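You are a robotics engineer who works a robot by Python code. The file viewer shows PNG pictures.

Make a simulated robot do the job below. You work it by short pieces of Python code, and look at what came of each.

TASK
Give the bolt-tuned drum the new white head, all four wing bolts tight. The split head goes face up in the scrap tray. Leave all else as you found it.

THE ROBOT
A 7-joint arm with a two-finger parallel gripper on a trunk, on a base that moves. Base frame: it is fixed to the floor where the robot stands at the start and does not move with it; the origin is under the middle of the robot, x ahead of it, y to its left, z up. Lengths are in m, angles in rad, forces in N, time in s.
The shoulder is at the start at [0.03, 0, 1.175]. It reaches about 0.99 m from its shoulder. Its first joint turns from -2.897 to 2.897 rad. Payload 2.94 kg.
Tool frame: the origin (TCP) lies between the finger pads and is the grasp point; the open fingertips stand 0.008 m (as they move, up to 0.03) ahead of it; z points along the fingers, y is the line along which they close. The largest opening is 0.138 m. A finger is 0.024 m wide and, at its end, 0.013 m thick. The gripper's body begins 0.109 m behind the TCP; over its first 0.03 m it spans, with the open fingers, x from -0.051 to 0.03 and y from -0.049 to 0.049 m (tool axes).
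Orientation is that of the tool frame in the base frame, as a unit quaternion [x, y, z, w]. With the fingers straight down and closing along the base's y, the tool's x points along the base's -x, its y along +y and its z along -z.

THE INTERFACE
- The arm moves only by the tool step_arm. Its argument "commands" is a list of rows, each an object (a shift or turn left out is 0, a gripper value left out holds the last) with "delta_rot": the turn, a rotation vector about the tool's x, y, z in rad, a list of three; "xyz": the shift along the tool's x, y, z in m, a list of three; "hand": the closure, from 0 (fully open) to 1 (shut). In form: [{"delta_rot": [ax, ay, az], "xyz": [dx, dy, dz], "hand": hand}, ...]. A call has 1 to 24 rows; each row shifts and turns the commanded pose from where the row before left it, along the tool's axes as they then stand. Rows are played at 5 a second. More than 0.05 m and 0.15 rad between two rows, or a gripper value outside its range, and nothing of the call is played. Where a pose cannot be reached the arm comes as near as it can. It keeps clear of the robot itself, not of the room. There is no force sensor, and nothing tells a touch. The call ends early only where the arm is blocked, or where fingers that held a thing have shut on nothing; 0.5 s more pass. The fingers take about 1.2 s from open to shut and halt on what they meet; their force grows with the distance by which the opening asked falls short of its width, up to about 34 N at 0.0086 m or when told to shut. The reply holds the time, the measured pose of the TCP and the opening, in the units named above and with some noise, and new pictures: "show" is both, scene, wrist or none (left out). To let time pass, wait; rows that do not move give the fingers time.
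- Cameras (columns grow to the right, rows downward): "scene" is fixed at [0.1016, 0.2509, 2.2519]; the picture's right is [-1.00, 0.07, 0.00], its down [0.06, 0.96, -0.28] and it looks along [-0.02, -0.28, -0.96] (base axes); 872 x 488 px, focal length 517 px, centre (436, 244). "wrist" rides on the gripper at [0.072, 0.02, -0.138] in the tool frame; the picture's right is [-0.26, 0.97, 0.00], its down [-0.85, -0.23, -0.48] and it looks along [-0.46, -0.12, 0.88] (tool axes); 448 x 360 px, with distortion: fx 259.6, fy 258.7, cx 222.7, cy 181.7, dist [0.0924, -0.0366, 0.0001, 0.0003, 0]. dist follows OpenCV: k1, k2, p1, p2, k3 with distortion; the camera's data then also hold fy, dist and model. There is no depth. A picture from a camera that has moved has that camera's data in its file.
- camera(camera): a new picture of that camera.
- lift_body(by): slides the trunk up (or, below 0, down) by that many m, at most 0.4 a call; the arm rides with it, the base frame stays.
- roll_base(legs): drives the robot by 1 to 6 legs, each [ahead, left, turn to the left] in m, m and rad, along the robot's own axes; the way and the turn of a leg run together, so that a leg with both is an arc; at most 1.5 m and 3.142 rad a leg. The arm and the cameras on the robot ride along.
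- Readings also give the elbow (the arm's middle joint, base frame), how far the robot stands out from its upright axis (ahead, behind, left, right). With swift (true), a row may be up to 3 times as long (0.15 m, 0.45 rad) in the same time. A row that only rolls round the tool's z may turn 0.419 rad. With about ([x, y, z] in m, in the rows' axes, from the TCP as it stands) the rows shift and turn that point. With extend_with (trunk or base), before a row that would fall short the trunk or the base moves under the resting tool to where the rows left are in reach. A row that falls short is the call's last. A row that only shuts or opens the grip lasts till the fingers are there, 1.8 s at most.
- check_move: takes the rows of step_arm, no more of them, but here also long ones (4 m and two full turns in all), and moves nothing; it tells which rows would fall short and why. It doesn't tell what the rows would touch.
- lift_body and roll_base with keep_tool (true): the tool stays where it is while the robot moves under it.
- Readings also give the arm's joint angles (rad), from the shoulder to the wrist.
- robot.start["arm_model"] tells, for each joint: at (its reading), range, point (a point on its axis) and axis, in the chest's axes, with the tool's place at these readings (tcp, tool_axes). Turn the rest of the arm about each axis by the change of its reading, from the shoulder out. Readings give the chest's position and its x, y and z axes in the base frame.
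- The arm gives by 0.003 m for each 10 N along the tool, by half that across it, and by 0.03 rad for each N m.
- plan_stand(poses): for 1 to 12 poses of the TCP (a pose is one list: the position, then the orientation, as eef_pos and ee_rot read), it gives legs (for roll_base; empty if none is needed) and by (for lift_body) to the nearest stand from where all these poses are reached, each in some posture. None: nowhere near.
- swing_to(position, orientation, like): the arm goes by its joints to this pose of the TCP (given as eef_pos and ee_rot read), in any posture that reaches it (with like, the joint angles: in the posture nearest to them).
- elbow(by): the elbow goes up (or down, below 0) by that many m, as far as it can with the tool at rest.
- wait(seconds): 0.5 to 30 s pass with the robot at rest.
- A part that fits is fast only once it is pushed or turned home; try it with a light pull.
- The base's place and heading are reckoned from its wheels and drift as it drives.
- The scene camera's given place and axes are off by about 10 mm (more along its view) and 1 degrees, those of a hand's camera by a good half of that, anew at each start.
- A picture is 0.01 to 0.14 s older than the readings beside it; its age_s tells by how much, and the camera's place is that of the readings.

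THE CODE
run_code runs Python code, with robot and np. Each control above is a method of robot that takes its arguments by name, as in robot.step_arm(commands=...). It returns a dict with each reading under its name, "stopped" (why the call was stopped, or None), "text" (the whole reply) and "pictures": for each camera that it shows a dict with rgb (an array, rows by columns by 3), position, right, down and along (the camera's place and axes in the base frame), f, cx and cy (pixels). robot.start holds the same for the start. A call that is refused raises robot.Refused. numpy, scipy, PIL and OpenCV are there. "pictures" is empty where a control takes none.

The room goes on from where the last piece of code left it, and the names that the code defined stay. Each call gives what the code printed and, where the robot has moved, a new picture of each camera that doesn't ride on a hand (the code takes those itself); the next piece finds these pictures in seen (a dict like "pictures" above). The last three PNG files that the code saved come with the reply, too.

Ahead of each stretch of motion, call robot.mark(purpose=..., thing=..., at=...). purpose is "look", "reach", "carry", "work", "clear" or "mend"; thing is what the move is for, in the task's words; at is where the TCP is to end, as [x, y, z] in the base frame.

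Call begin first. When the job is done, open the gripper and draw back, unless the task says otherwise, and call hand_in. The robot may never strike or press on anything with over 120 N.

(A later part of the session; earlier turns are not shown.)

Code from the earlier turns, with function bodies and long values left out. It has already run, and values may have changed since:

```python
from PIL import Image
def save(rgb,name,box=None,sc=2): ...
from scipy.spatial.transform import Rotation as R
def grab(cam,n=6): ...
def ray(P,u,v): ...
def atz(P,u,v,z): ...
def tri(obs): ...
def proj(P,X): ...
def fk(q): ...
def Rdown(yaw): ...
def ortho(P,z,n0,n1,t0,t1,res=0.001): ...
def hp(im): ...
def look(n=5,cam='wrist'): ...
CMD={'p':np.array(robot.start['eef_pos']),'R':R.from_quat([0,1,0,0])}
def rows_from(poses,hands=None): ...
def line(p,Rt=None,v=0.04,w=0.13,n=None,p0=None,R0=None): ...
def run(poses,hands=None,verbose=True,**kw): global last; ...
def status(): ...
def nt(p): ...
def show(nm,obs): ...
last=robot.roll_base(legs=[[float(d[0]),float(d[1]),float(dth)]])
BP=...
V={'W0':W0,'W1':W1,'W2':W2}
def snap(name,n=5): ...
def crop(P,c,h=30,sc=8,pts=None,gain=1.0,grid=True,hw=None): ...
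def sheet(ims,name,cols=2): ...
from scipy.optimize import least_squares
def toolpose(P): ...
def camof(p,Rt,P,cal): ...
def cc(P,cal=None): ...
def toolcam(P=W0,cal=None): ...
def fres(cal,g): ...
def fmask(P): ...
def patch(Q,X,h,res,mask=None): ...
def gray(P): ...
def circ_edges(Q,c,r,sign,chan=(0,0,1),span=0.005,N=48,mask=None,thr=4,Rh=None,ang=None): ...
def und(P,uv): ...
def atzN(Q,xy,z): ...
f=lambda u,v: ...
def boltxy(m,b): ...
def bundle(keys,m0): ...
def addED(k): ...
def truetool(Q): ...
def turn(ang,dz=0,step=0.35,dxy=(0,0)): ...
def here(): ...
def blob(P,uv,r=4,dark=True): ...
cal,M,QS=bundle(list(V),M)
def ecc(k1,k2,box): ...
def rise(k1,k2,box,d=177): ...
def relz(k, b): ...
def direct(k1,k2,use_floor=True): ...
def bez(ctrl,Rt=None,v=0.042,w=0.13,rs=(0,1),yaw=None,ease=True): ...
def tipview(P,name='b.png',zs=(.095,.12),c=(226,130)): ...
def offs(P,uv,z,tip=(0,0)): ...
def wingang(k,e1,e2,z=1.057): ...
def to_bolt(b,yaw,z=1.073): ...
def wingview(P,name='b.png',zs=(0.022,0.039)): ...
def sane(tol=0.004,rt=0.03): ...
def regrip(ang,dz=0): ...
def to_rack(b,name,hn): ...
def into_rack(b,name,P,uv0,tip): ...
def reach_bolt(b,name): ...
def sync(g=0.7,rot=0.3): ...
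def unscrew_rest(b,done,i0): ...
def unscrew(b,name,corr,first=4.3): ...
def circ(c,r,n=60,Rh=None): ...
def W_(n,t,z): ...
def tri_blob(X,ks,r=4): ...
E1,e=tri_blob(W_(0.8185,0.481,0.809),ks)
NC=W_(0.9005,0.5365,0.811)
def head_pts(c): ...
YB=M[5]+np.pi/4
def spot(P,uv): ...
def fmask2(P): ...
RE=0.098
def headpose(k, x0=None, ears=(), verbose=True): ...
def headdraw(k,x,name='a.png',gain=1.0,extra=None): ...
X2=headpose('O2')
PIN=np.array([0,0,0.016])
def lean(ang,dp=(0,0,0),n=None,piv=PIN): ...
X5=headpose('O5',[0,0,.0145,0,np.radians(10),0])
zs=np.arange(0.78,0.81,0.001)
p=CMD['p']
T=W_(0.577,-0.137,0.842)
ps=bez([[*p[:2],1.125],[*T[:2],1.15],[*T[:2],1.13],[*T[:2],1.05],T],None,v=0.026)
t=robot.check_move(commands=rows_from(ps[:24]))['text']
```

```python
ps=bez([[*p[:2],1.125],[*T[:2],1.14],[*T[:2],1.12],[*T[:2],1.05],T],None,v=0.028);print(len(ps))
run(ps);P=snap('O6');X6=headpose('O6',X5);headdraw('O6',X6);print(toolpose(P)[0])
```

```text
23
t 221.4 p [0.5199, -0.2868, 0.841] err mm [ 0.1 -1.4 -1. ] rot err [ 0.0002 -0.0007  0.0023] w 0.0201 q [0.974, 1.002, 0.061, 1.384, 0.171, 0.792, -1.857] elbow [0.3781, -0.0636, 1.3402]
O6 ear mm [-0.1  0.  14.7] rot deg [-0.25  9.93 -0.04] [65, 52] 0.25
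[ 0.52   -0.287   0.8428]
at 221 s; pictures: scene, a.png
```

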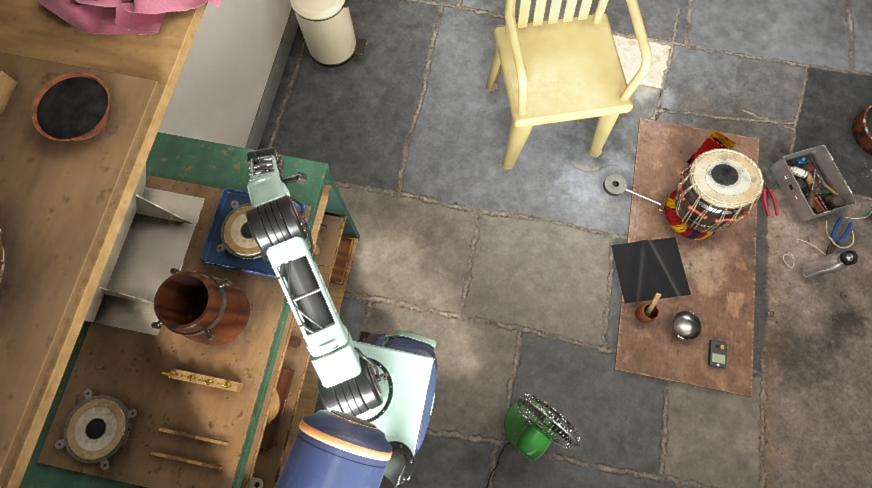

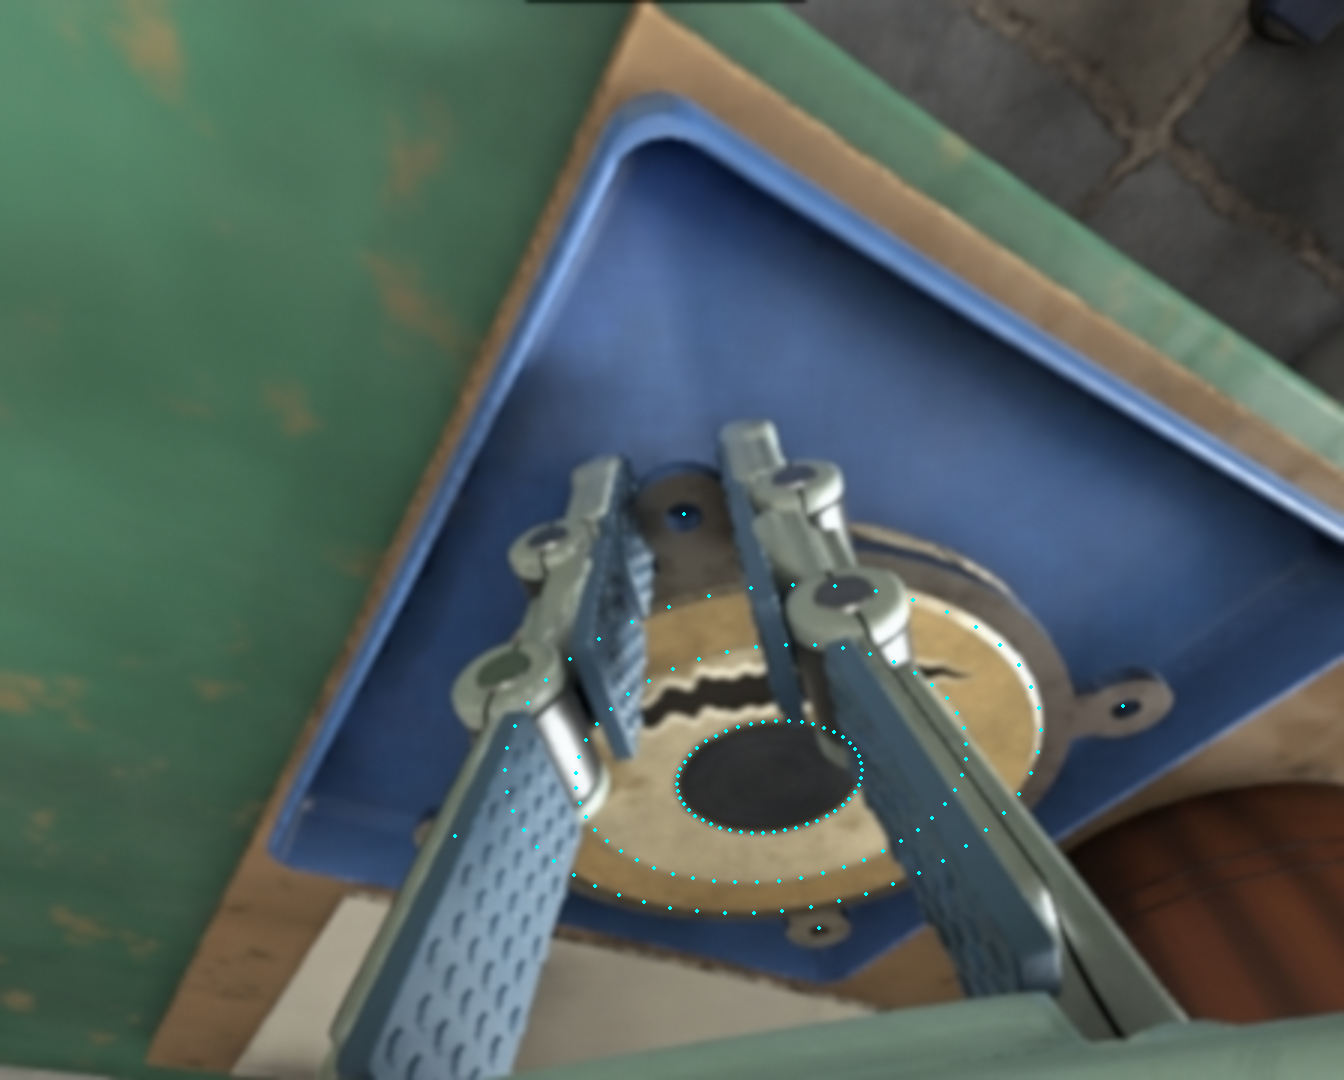

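```python
run(line([*CMD['p'][:2],0.8285],v=0.005));P=snap('O7');headpose('O7',X6);print(toolpose(P)[0])
robot.mark(purpose='clear',thing='split head',at=[float(CMD['p'][0]),float(CMD['p'][1]),0.95])
run(here(),[0.70]);P=snap('O8');headpose('O8',X6);print(toolpose(P)[0]);sync()
# new head: centre and ear from the earlier close views
cs=[]
for k in('A8','B8','D8','D11','A11'):
    Q=cc(k);e=circ_edges(Q,NC,M[3],1,thr=5,N=60);Y=atzN(Q,und(V[k],e),0.812)[:,:2]
    o=least_squares(lambda c:np.linalg.norm(Y-c,axis=1)-M[3],NC[:2]);ee=atz(Q,*blob(V[k],proj(Q,E1)[0]),0.809)
    cs.append([*o.x,*ee[:2],np.arctan2(*(o.x-ee[:2])[::-1]),np.linalg.norm(o.x-ee[:2])])
print(np.array(cs));YN=np.mean(cs,0)[4]
save(P['rgb'],'a.png',None,2)
```

```text
t 222.4 p [0.5202, -0.2869, 0.8267] err mm [ 0.4 -1.5 -1.8] rot err [ 0.0002 -0.0007  0.0023] w 0.0201 q [0.976, 1.028, 0.063, 1.379, 0.171, 0.773, -1.861] elbow [0.3776, -0.0671, 1.3316]
O7 ear mm [-0.1  0.  14.8] rot deg [-0.19  9.91 -0.05] [65, 52] 0.25
[ 0.5202 -0.286   0.8297]
t 223.6 p [0.521, -0.2852, 0.8287] err mm [1.2 0.2 0.2] rot err [-0.0018 -0.0012  0.0021] w 0.0417 q [0.974, 1.026, 0.063, 1.382, 0.171, 0.77, -1.859] elbow [0.3776, -0.0671, 1.3316]
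O8 ear mm [ 0.3  0.  18.6] rot deg [-0.05  9.72  0.04] [100, 118] 0.38
[ 0.5206 -0.2847  0.8295]
[[1.009  0.2781 0.9176 0.2467 0.3316 0.0966]
 [1.0094 0.2776 0.918  0.2462 0.331  0.0966]
 [1.0101 0.2777 0.9183 0.2461 0.3317 0.0971]
 [1.0095 0.2773 0.9181 0.2457 0.3329 0.0968]
 [1.0082 0.2786 0.9171 0.2469 0.3342 0.0964]]
at 224 s; pictures: scene, a.png
```

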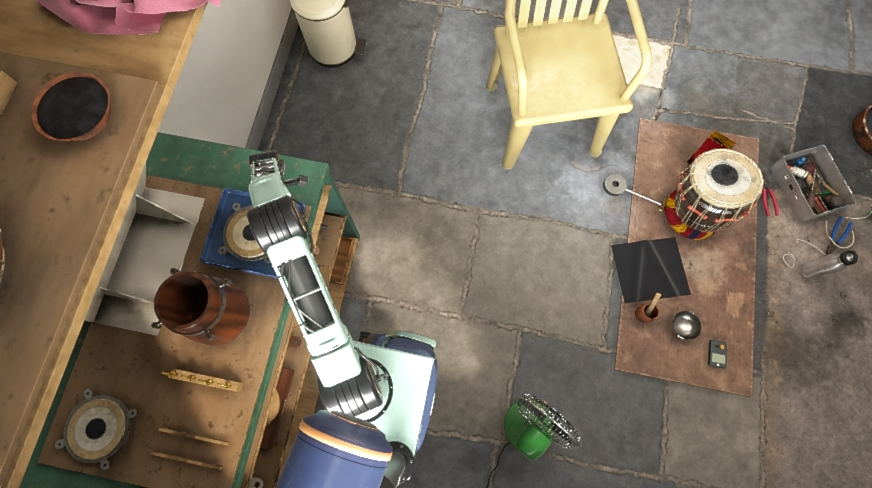

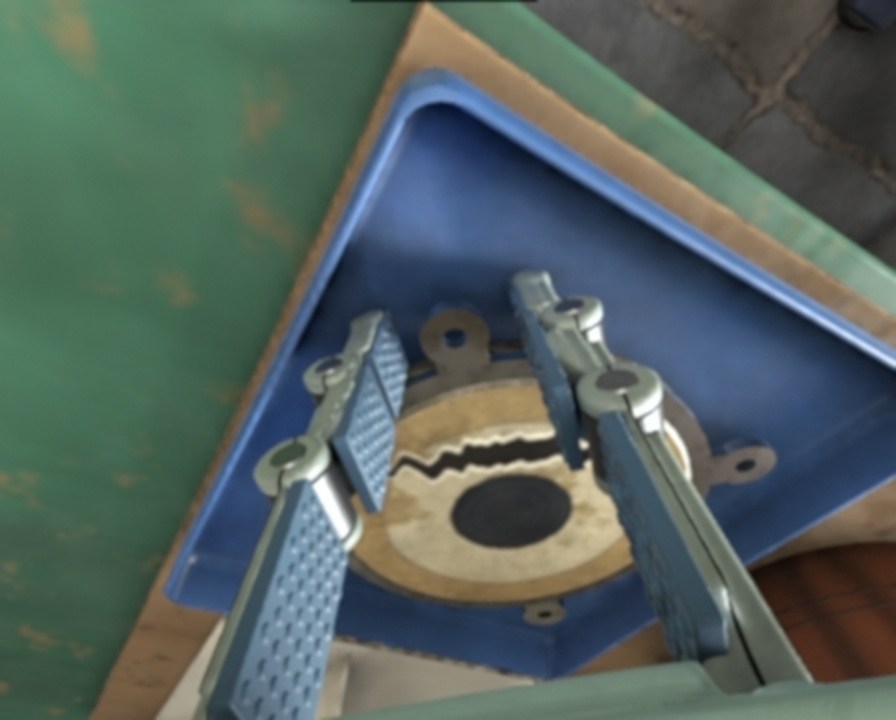

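```python
E1=np.r_[np.mean(cs,0)[2:4],0.809]
RN=Rdown(YN)*R.from_rotvec([0,-np.radians(6),0]);pg=E1-RN.apply([0,0,0.015]);ph=pg-RN.apply([0,0,0.03])
p=CMD['p'];ps=bez([[*p[:2],1.05],[*p[:2],1.22],W_(0.56,0.15,1.18),W_(0.74,0.48,1.22),ph-RN.apply([0,0,0.2]),ph],RN,rs=(0.15,0.85),v=0.048)
print(np.array([nt(p) for p,_ in ps]));t=robot.check_move(commands=rows_from(ps[1::2]+[ps[-1],(pg,RN)]))['text'];print(len(ps),t)
```

```text
[[ 0.5776 -0.1365  0.8493]
 [ 0.5776 -0.1363  0.8727]
 [ 0.5775 -0.1356  0.8992]
 [ 0.5775 -0.1339  0.9287]
 [ 0.5775 -0.1302  0.9608]
 [ 0.5777 -0.1232  0.9952]
 [ 0.5784 -0.1108  1.0307]
 [ 0.58   -0.091   1.0652]
 [ 0.5832 -0.0628  1.096 ]
 [ 0.5884 -0.0273  1.121 ]
 [ 0.5958  0.0132  1.1395]
 [ 0.6052  0.0568  1.1523]
 [ 0.6165  0.102   1.1601]
 [ 0.6296  0.1478  1.1637]
 [ 0.6443  0.1934  1.1634]
 [ 0.6605  0.2382  1.1594]
 [ 0.6779  0.2814  1.1515]
 [ 0.6963  0.3223  1.1396]
 [ 0.7154  0.3599  1.1232]
 [ 0.7345  0.3931  1.1022]
 [ 0.7528  0.4207  1.0764]
 [ 0.7691  0.4417  1.0468]
 [ 0.7827  0.4564  1.015 ]
 [ 0.7932  0.4657  0.9829]
 [ 0.8011  0.4712  0.952 ]
 [ 0.8067  0.4743  0.9232]
 [ 0.8107  0.4763  0.8971]
 [ 0.8135  0.4776  0.8739]
 [ 0.8155  0.4787  0.8538]]
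29 every row is in reach
at 224 s; pictures: scene
```

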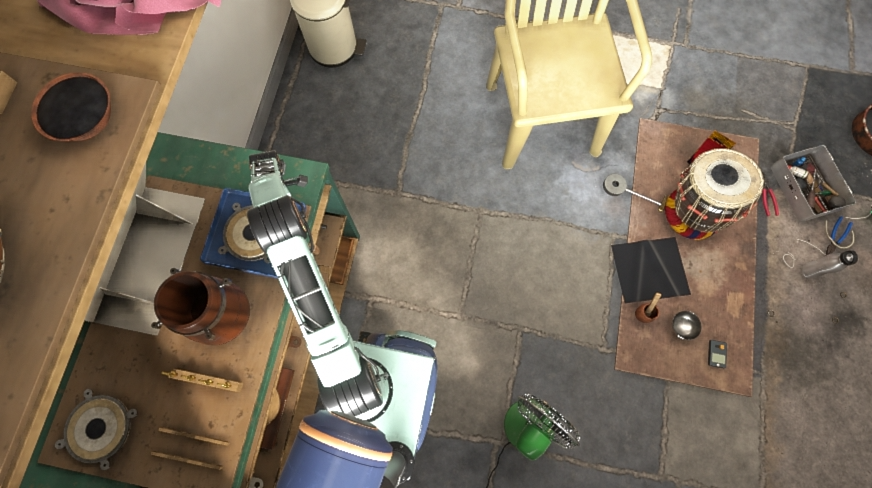

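```python
robot.mark(purpose='reach',thing='new white head',at=[float(x) for x in pg])
run(ps[:15]);P=snap('N0')
sheet([crop(P,(224,180),180,3,proj(cc(P),np.vstack([circ([*M[:2],1.032],0.074)]+[[[*BP[b],0.99]] for b in 'ABCD'])),hw=224,grid=False)],'a.png',1)
run(ps[15:]);P=snap('N1');sync();XN=headpose('N1',[0,0,0.045,0,np.radians(6),0]);headdraw('N1',XN,'b.png',1.4);wingview(P,'c.png',(0.045,));print(toolpose(P)[0])
```

```text
t 227.2 p [0.6733, 0.0159, 1.1629] err mm [ 0.8  0.7 -0.5] rot err [-0.0019  0.0004  0.0002] w 0.0417 q [0.489, 0.171, 0.213, 1.763, 0.084, 1.136, -1.016] elbow [0.352, 0.1815, 1.5246]
t 230.4 p [0.9145, 0.2436, 0.8527] err mm [ 1.1 -1.2 -1.1] rot err [ 0.0006  0.0014 -0.0023] w 0.0417 q [-0.152, 1.042, 0.211, 1.267, -0.209, 0.756, -0.22] elbow [0.6033, 0.2037, 1.3259]
N1 ear mm [-1.2 -0.  46.1] rot deg [-0.11  5.96  0.8 ] [100, 122] 0.38
[0.9133 0.244  0.8523]
at 230 s; pictures: scene, a.png, b.png, c.png
```

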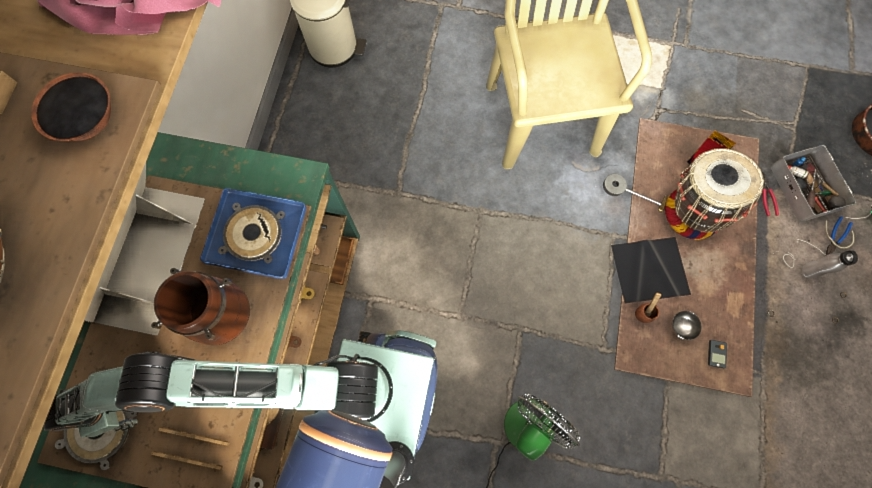

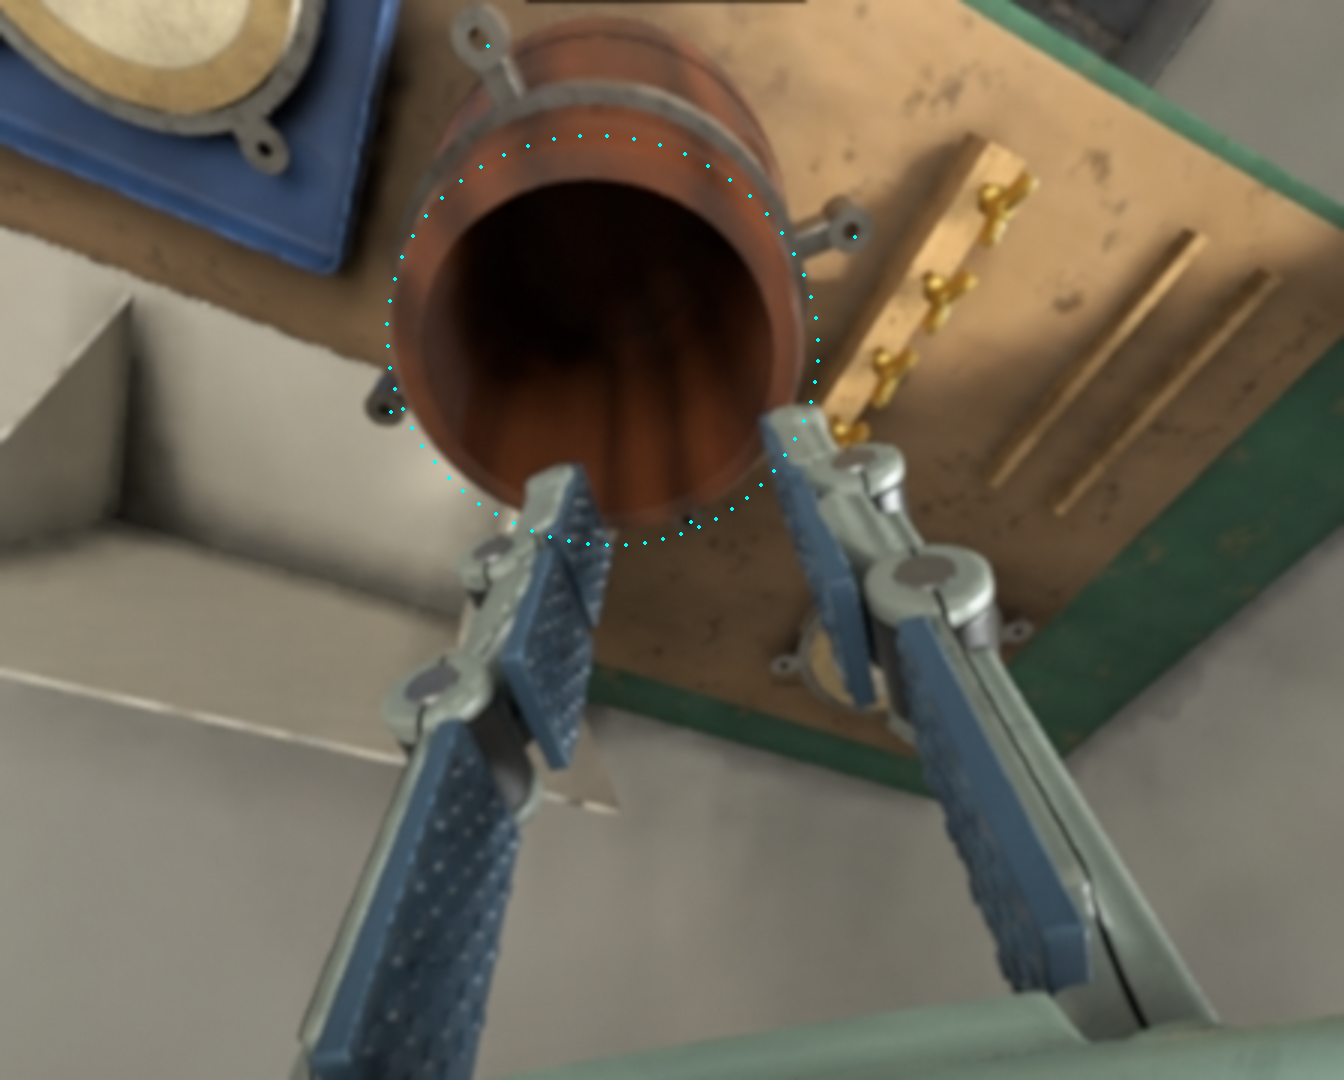

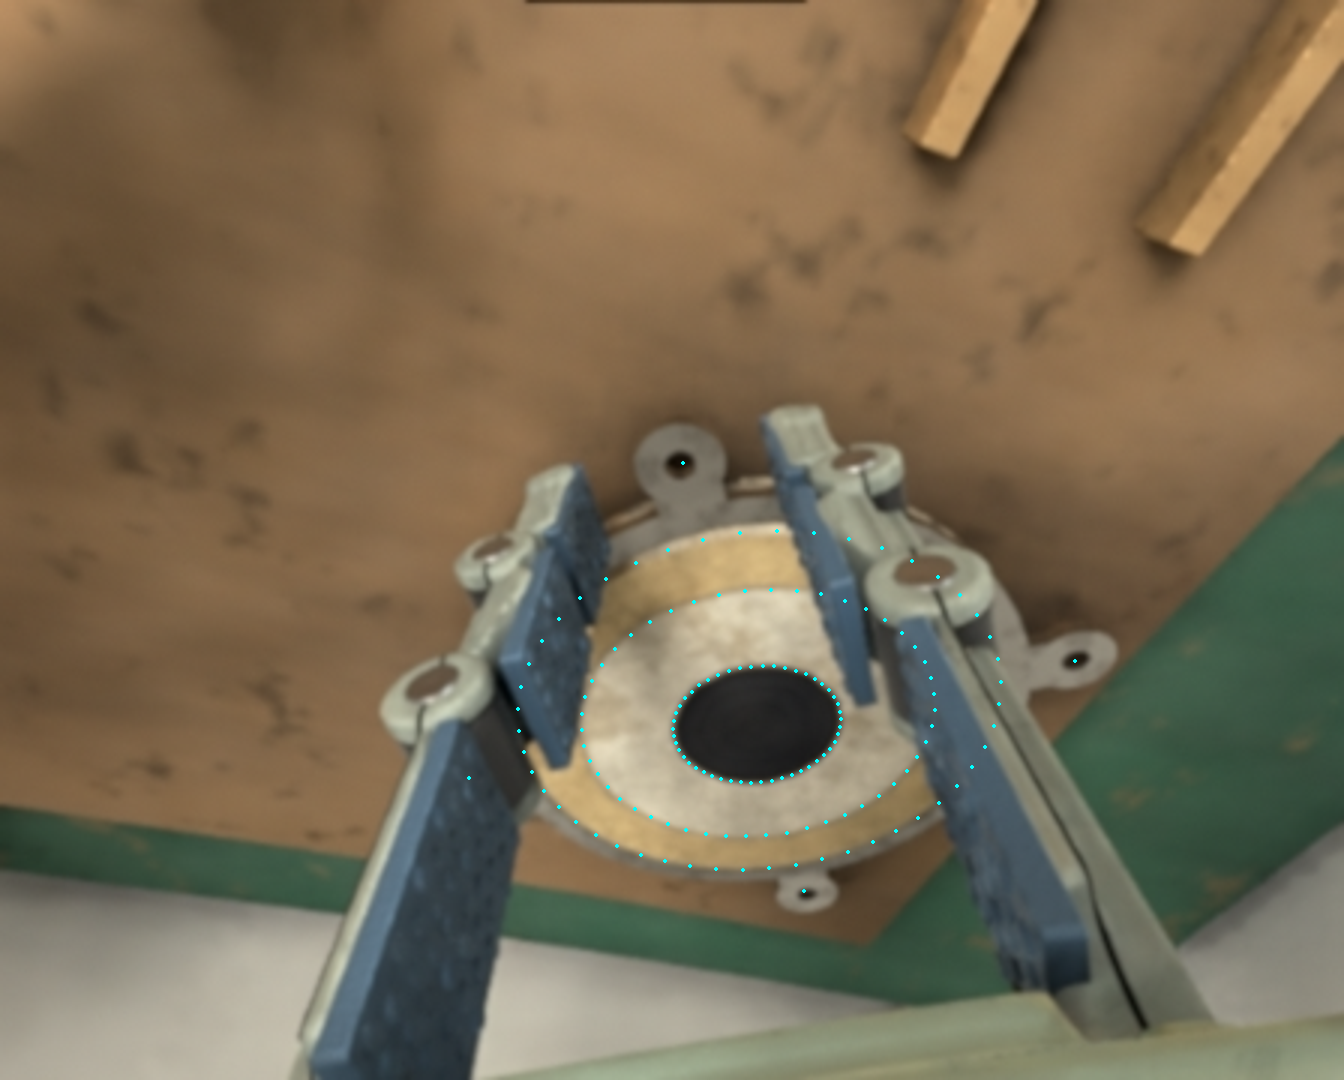

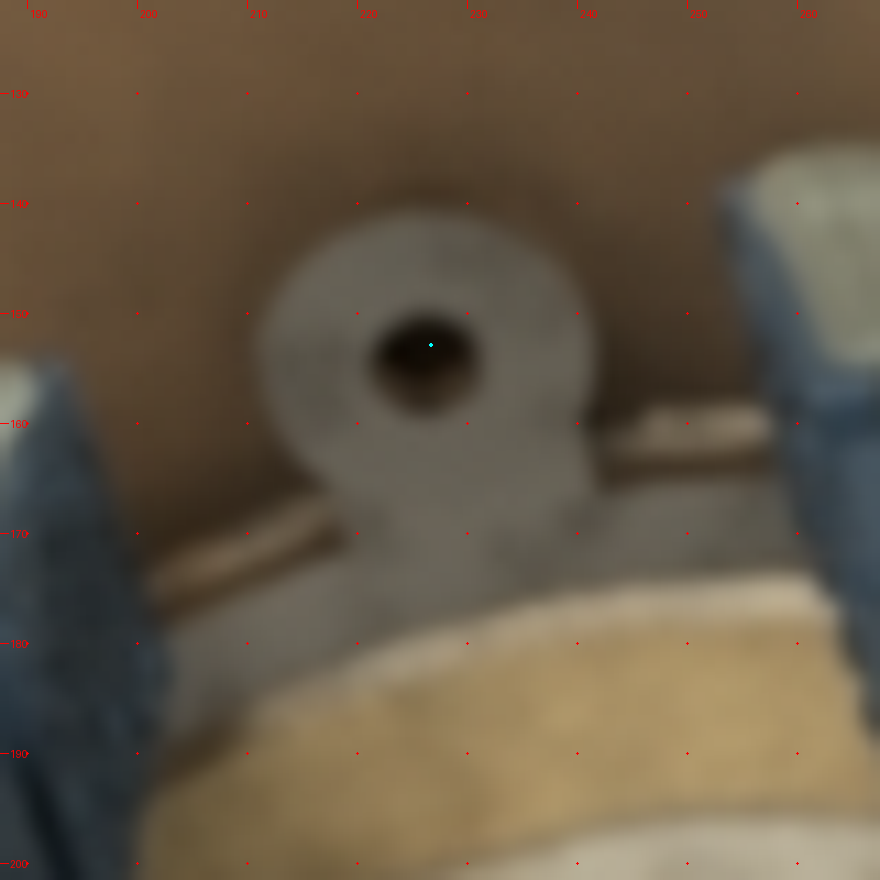

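```python
pg=CMD['p']+CMD['R'].apply([-0.0018,-0.0005,0.0308])
run(line(pg,CMD['R']*R.from_rotvec([0,0,0.008]),v=0.011));P=snap('N2');X=headpose('N2',[0,0,0.015,0,np.radians(6),0]);print(toolpose(P)[0])
sheet([crop(V[k],(228,175),50,6,proj(toolcam(),[0,0,0.015]),gain=1.2) for k in('O1','N2')],'b.png',2)
```

```text
t 231.4 p [0.9177, 0.2452, 0.8232] err mm [-0.9 -0.1  0.6] rot err [-0.0025  0.0023 -0.0006] w 0.0417 q [-0.162, 1.108, 0.199, 1.229, -0.213, 0.728, -0.211] elbow [0.6143, 0.2078, 1.3065]
N2 ear mm [-1.7  0.  17.3] rot deg [-0.09  5.72 -0.27] [100, 120] 0.29
[0.9169 0.2453 0.8234]
at 231 s; pictures: scene, b.png
```

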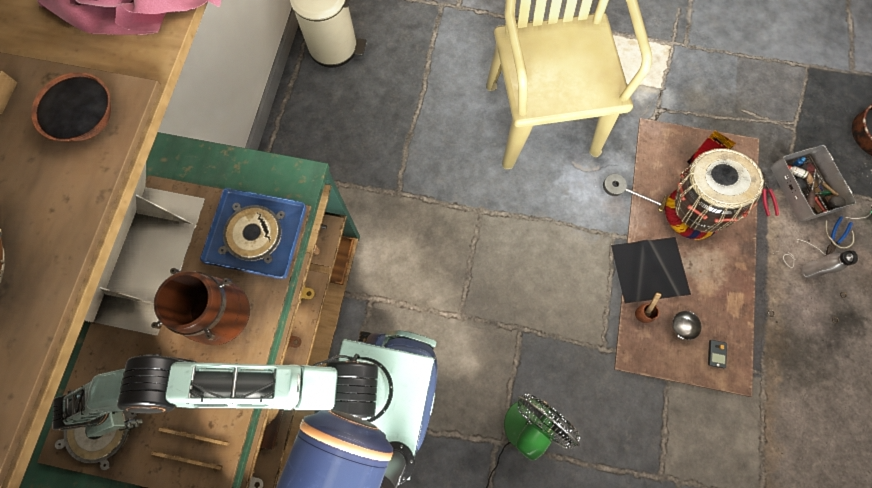

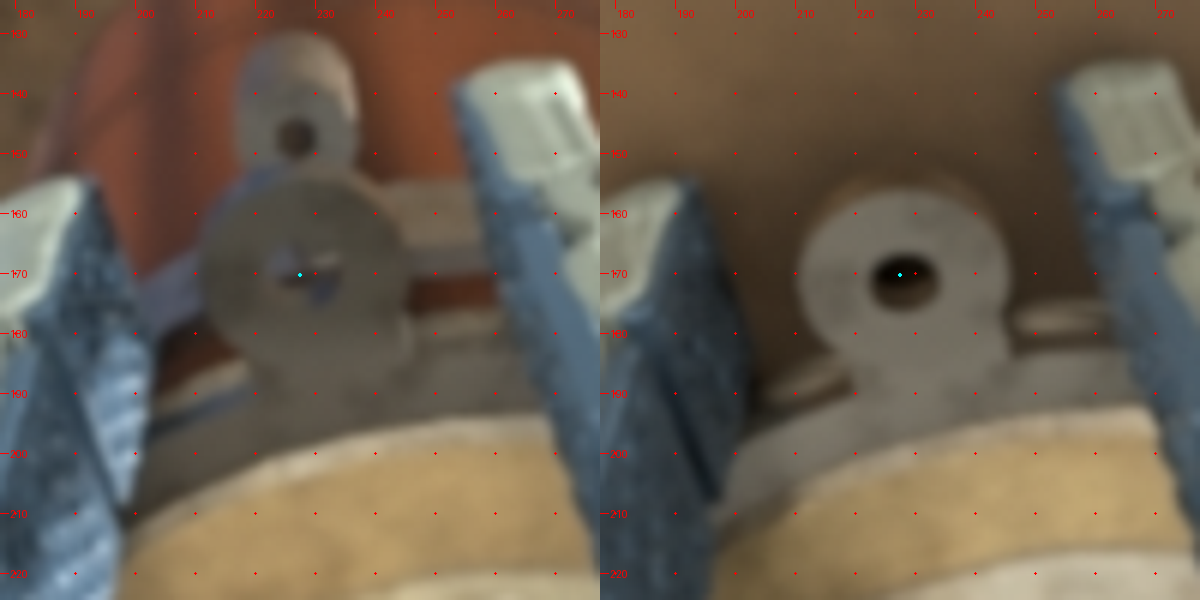

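```python
pg=CMD['p']+CMD['R'].apply([-0.0016,0.0002,0.0015])
run([(pg,CMD['R'])]*2,[0.75,1.0]);P=snap('N3');X=headpose('N3',[0,0,0.015,0,np.radians(6),0])
robot.mark(purpose='carry',thing='new white head',at=[*map(float,BP['B']),1.045])
if 0.018<last['grip_width']<0.023:
    run(lean(np.radians(4),(0,0,0.025),5));P=snap('N4');XH=headpose('N4',[0,0,0.015,0,np.radians(10),0]);headdraw('N4',XH,gain=1.3)
# where the lugs are now
Q=cc('N0');L={b:atz(Q,*blob(V['N0'],(u/3-.5,v/3-.5)),0.99) for b,(u,v) in dict(A=(385,406),B=(478,35),C=(850,229)).items()}
for b in L:print(b,(L[b][:2]-BP[b])*1e3)
for k,d in dict(O0=dict(B=(675,409),C=(1037,603)),O4=dict(B=(679,409),C=(1046,606)),O5=dict(B=(673,375),C=(1026,552))).items():
    for b,(u,v) in d.items():print(k,b,(atz(cc(k),*blob(V[k],(u/3-.5,v/3-.5),5),0.99)[:2]-BP[b])*1e3)
```

```text
t 232.5 p [0.92, 0.245, 0.822] err mm [-0.2 -1.   0.7] rot err [-0.0029  0.0043 -0.0005] w 0.02 q [-0.166, 1.115, 0.197, 1.213, -0.213, 0.738, -0.211] elbow [0.6151, 0.2095, 1.3037]
N3 ear mm [ 0.4  0.  16.1] rot deg [-0.3   5.69 -0.41] [64, 54] 0.23
t 234.0 p [0.9187, 0.2454, 0.8452] err mm [-0.5 -0.3 -0.9] rot err [-0.0021  0.003   0.0024] w 0.02 q [-0.136, 1.028, 0.215, 1.333, -0.206, 0.637, -0.218] elbow [0.6023, 0.2001, 1.3295]
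N4 ear mm [ 0.4  0.  16.2] rot deg [-0.35  5.86 -0.36] [64, 53] 0.23
A [-0.7535 -2.4202]
B [-1.8675 -3.8923]
C [-1.9431 -2.1012]
O0 B [-0.4482  0.6374]
O0 C [-0.2815  2.2899]
O4 B [ 1.9056 -1.5811]
O4 C [1.6728 0.2028]
O5 B [ 0.912  -0.8686]
O5 C [0.879  0.8446]
at 234 s; pictures: scene, a.png
```

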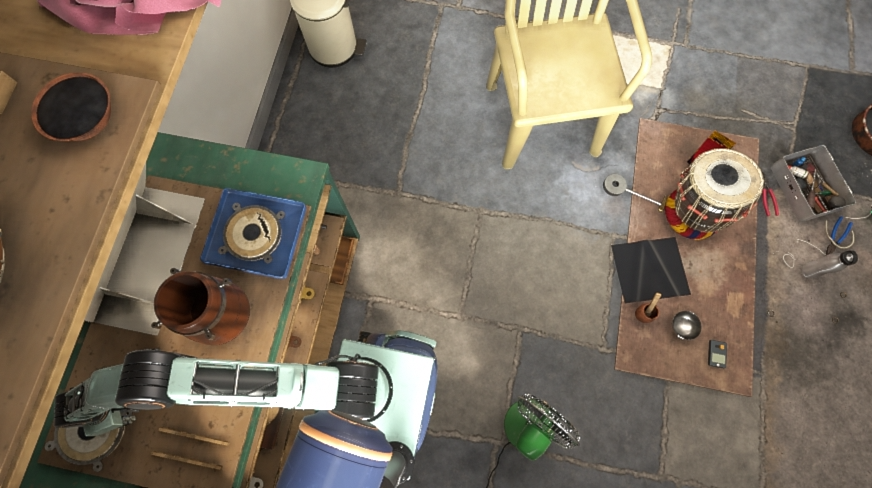

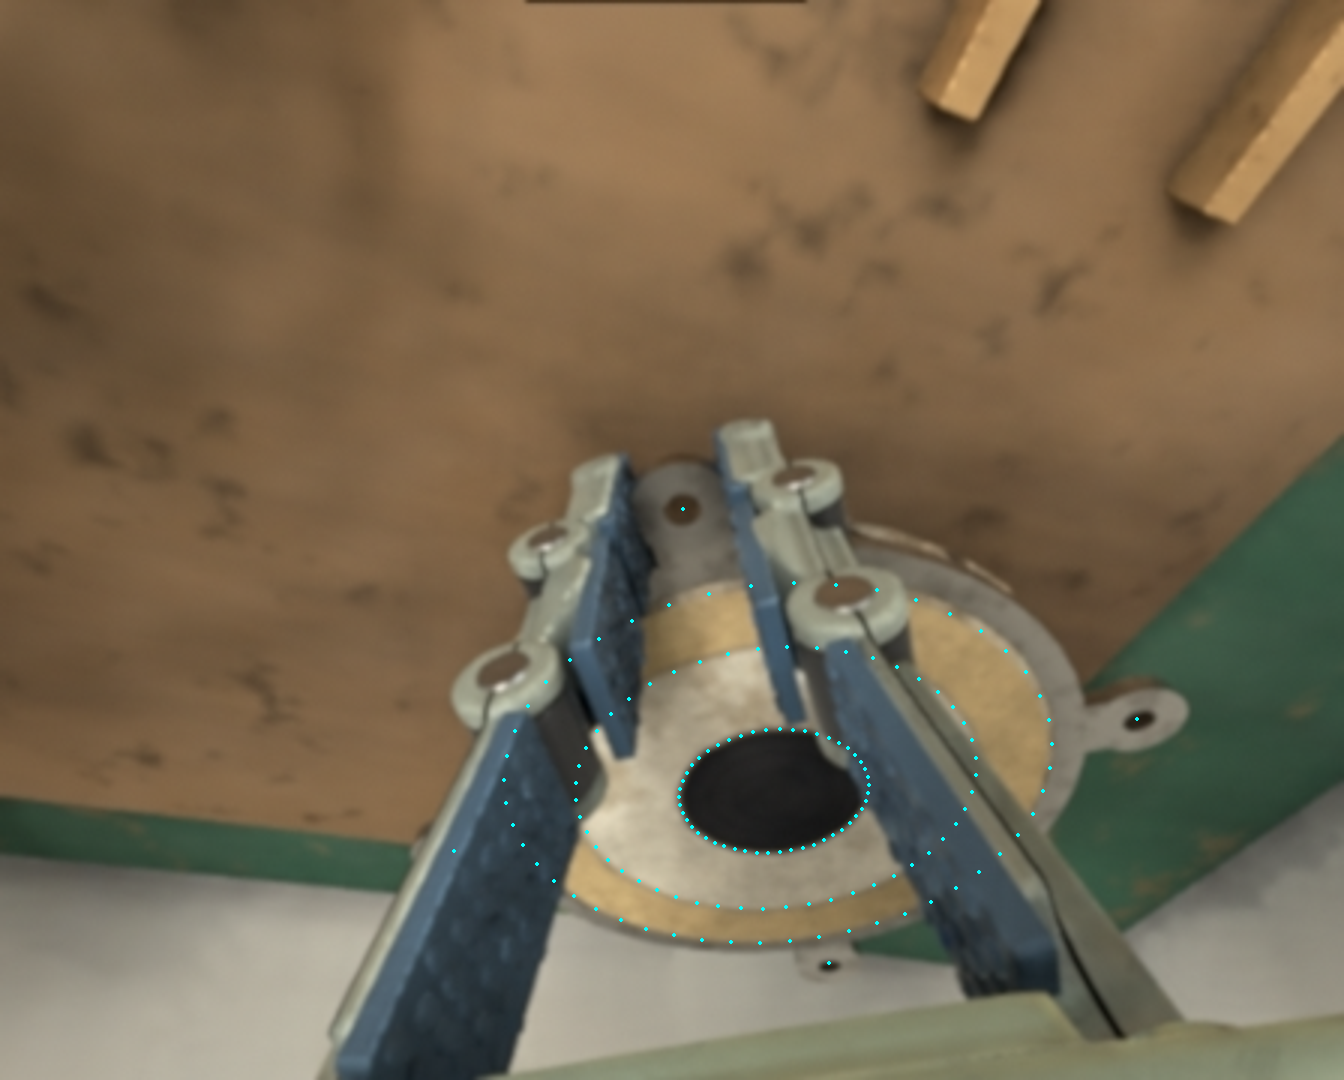

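```python
sync()
RT=Rdown(YB)*R.from_rotvec(XH[3:]).inv();T=np.r_[BP['B'],1.060]-RT.apply(XH[:3])
p=CMD['p'];ps=bez([p+W_(-0.03,0,0.15),W_(0.66,0.50,1.15),W_(0.61,0.30,1.13),T+[0,0,0.06],T+[0,0,0.04],T],RT,rs=(0.1,0.8),v=0.036)
print(len(ps));print(np.array([nt(p) for p,_ in ps]));t=robot.check_move(commands=rows_from(ps[:24]))['text'];print(t)
if 'every row' in t and len(ps)<=24:
    run(ps);P=snap('N5');sync();XH=headpose('N5',XH);LUG=np.array([[*BP[b],0.99] for b in 'ABCD']);headdraw('N5',XH,extra=LUG);print(toolpose(P)[0])
```

```text
23
[[0.8171 0.481  0.8606]
 [0.8122 0.4811 0.8781]
 [0.8055 0.481  0.898 ]
 [0.7967 0.4804 0.92  ]
 [0.7858 0.4788 0.9437]
 [0.7725 0.4754 0.9687]
 [0.7572 0.4692 0.9943]
 [0.7399 0.4593 1.0196]
 [0.7215 0.4448 1.0435]
 [0.7028 0.4253 1.0649]
 [0.6848 0.4011 1.0828]
 [0.6684 0.3732 1.0971]
 [0.6539 0.3431 1.1078]
 [0.6415 0.3117 1.1153]
 [0.6311 0.2802 1.1202]
 [0.6226 0.2493 1.1229]
 [0.6156 0.2197 1.1236]
 [0.61   0.1917 1.1226]
 [0.6057 0.1661 1.1199]
 [0.6025 0.1431 1.1149]
 [0.6004 0.1243 1.1061]
 [0.5995 0.1145 1.0913]
 [0.5995 0.1134 1.0762]]
every row is in reach
t 239.0 p [0.6095, -0.0514, 1.0746] err mm [ 1.5 -1.4 -1.6] rot err [-0.003  -0.0023 -0.0043] w 0.02 q [0.583, 0.251, 0.099, 1.922, 0.087, 0.932, -1.318] elbow [0.3634, 0.1493, 1.5149]
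N5 ear mm [ 0.4  0.  16.2] rot deg [-0.44  6.15 -0.26] [65, 53] 0.21
[ 0.6078 -0.0522  1.0757]
at 239 s; pictures: scene, a.png
```

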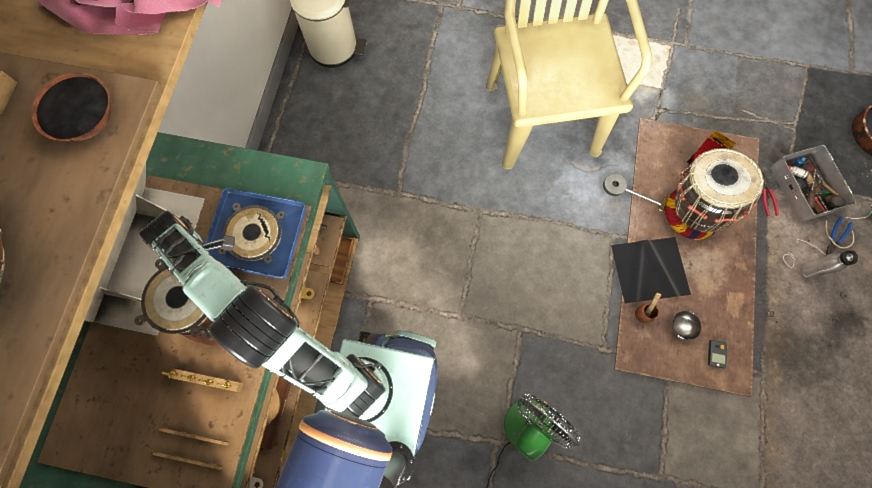

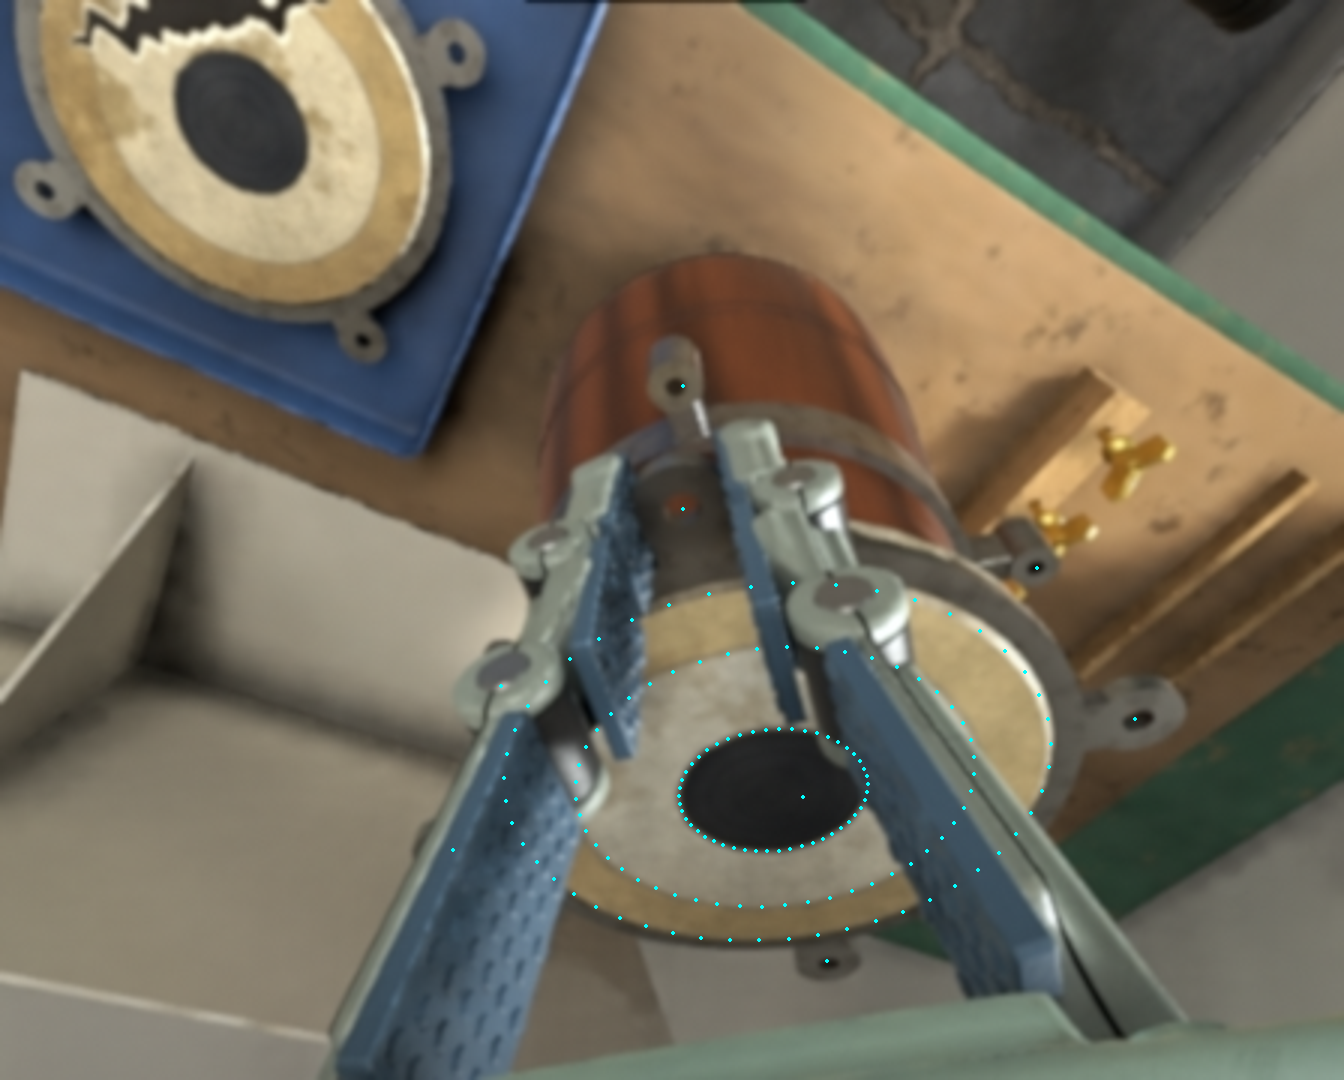

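```python
def align(k,x,lugs,verbose=True):
    P=V[k];p,Rt=toolpose(P);Q=cc(k);Rh=R.from_rotvec(x[3:])
    L={b:atz(Q,*blob(P,uv,5),0.99)[:2] for b,uv in lugs.items()}
    eB=p+Rt.apply(x[:3]);c=p+Rt.apply(x[:3]+Rh.apply([-RE,0,0]));eC=p+Rt.apply(x[:3]+Rh.apply([-RE,RE,0]));eD=p+Rt.apply(x[:3]+Rh.apply([-2*RE,0,0]))
    dyaw=np.arctan2(*(L['C']-L['B'])[::-1])-np.arctan2(*(eC-eB)[1::-1])
    if verbose:print(k,'lugB-earB',np.round((L['B']-eB[:2])*1e3,2),'lugC-earC',np.round((L['C']-eC[:2])*1e3,2),'dyaw',round(np.degrees(dyaw),2),'BC',np.linalg.norm(L['C']-L['B']).round(4),'z B,C,D',eB[2].round(4),eC[2].round(4),eD[2].round(4),'centre',c[:2])
    return L['B']-eB[:2],L['C']-eC[:2],dyaw
g3=lambda u,v:(u/3-.5,v/3-.5)
X0=headpose('O0',[0,-0.0012,0.043,0,0,0]);align('O0',X0,dict(B=g3(675,409),C=g3(1037,603)))
align('O2',X2,dict(B=(227,147.5),C=f(906,547)))
align('O5',X5,dict(B=g3(673,375),C=g3(1026,552)))
align('N5',XH,dict(B=g3(676,387),C=g3(1037,569)))
print(M[:2])
```

```text
O0 ear mm [ 0.2 -1.2 44.3] rot deg [ 0.06 -0.16  0.02] [100, 116] 0.33
O0 lugB-earB [0.32 0.03] lugC-earC [0.66 1.66] dyaw 0.05 BC 0.1402 z B,C,D 1.0308 1.0315 1.0321 centre [ 0.6941 -0.0013]
O2 lugB-earB [0.56 0.9 ] lugC-earC [1.54 2.01] dyaw -0.27 BC 0.1399 z B,C,D 1.0306 1.0313 1.0315 centre [ 0.6935 -0.0022]
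O5 lugB-earB [0.64 1.43] lugC-earC [1.09 3.03] dyaw 0.0 BC 0.1403 z B,C,D 1.0581 1.0584 1.0581 centre [ 0.695 -0.004]
N5 lugB-earB [1.   0.27] lugC-earC [-0.31  2.22] dyaw 0.74 BC 0.1401 z B,C,D 1.0596 1.0586 1.0584 centre [ 0.6949 -0.0046]
[ 0.6949 -0.002 ]
at 239 s; pictures: none, as the robot has not moved
```

```python
def about_ear(x,dp,dyaw,dpitch=0):
    e=CMD['p']+CMD['R'].apply(x[:3]);Rn=R.from_euler('z',dyaw)*CMD['R']*R.from_rotvec([0,-dpitch,0]);return e+np.array(dp)-Rn.apply(x[:3]),Rn
p1,R1=about_ear(XH,[0.0006,0,-0.005],np.radians(0.72),np.radians(0.35))
run([(p1,R1)]+line(p1+[0,0,-0.009],R1,v=0.0045,p0=p1,R0=R1));P=snap('N6');XH=headpose('N6',XH)
def lugs_in(k): return {b:proj(cc(k),[*(BP[b]+[0.0005,-0.001]),0.99])[0] for b in 'BC'}
align('N6',XH,lugs_in('N6'));headdraw('N6',XH,extra=LUG)
```

```text
t 239.9 p [0.6089, -0.0504, 1.0607] err mm [-0.1  0.9 -0.9] rot err [0.0028 0.0034 0.001 ] w 0.02 q [0.59, 0.272, 0.101, 1.939, 0.094, 0.897, -1.347] elbow [0.3631, 0.143, 1.513]
N6 ear mm [ 0.4  0.  16.2] rot deg [-0.43  6.14 -0.26] [65, 53] 0.2
N6 lugB-earB [ 0.59 -0.07] lugC-earC [2.03 0.95] dyaw -0.46 BC 0.14 z B,C,D 1.0443 1.0445 1.0443 centre [ 0.6933 -0.0018]
at 240 s; pictures: scene, a.png
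```

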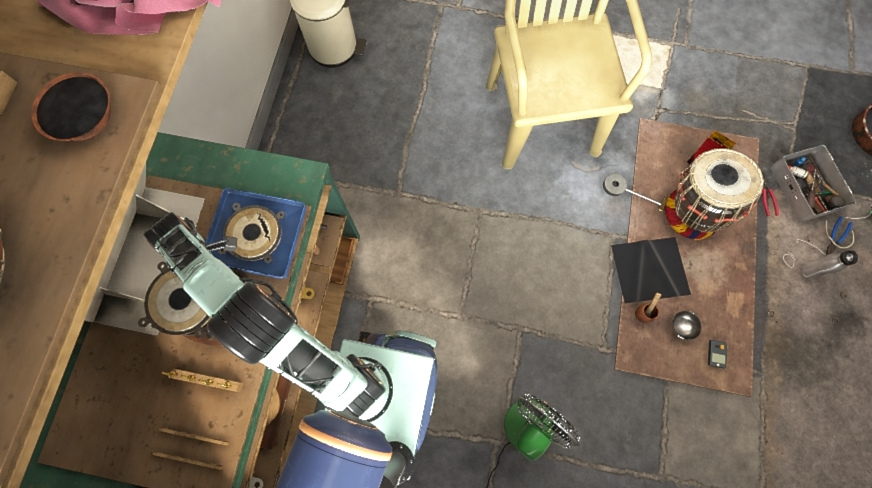

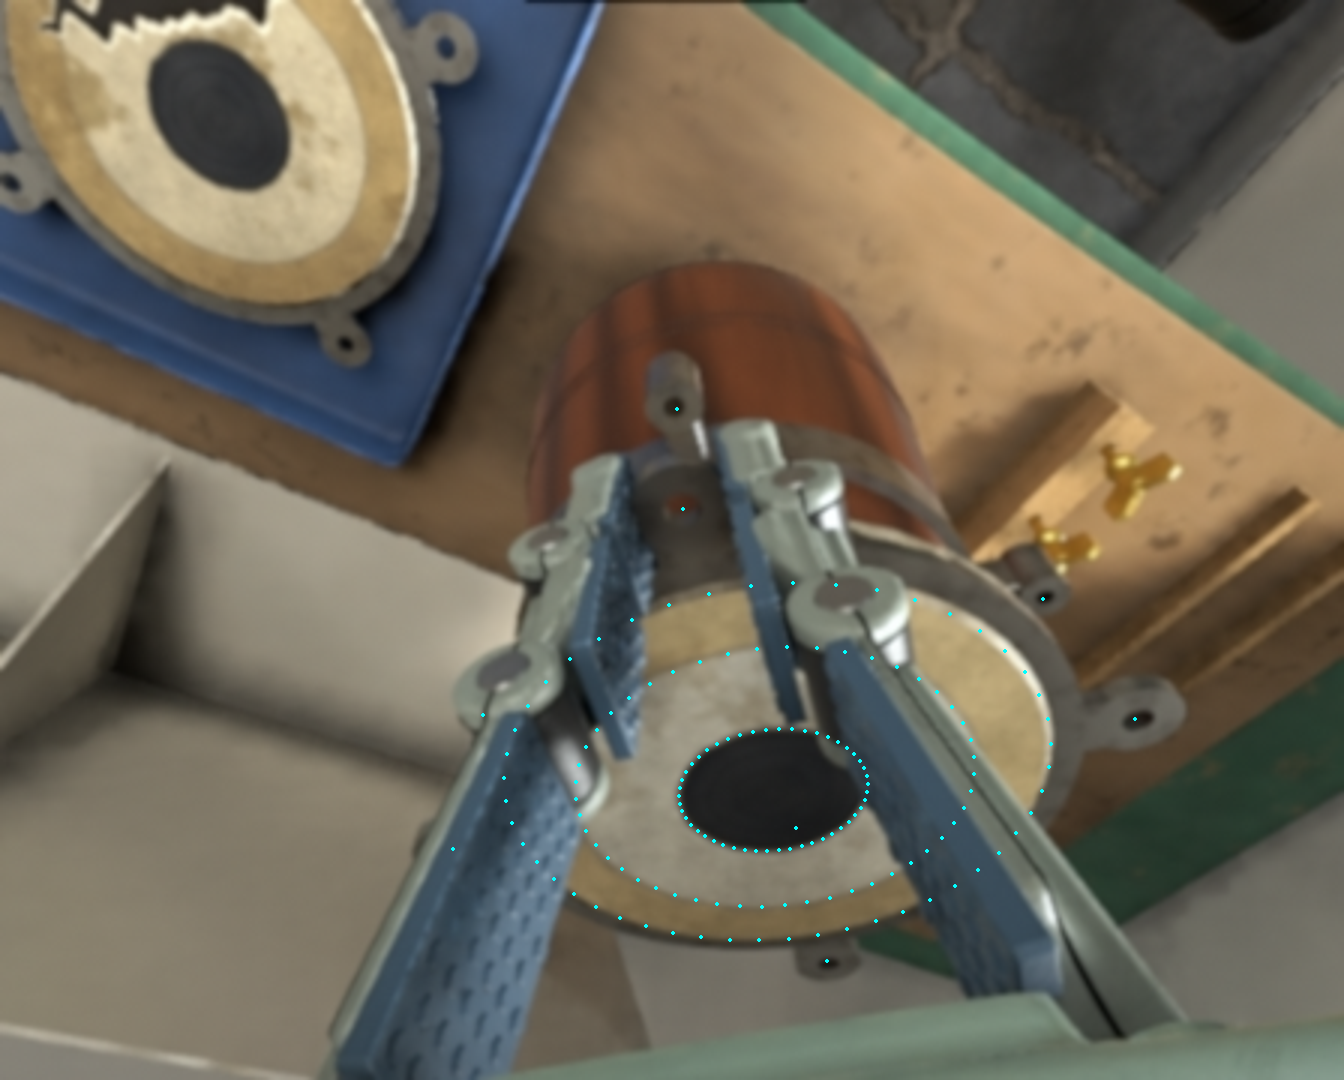

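```python
p1,R1=about_ear(XH,[0.0001,-0.0003,-0.015],np.radians(-0.28))
run(line(p1,R1,v=0.004));P=snap('N7');XH=headpose('N7',XH)
align('N7',XH,lugs_in('N7'));headdraw('N7',XH,extra=LUG)
```

```text
t 241.3 p [0.6089, -0.0506, 1.0449] err mm [-0.2  1.  -1.7] rot err [ 0.0038 -0.0066 -0.0044] w 0.02 q [0.593, 0.291, 0.101, 1.963, 0.105, 0.852, -1.353] elbow [0.3671, 0.1401, 1.5116]
N7 ear mm [ 0.4  0.  16.2] rot deg [-0.47  6.08 -0.23] [65, 53] 0.23
N7 lugB-earB [ 1.27 -0.53] lugC-earC [1.69 1.5 ] dyaw 0.06 BC 0.1407 z B,C,D 1.0307 1.0317 1.0329 centre [ 0.6938 -0.0014]
at 241 s; pictures: scene, a.png
```

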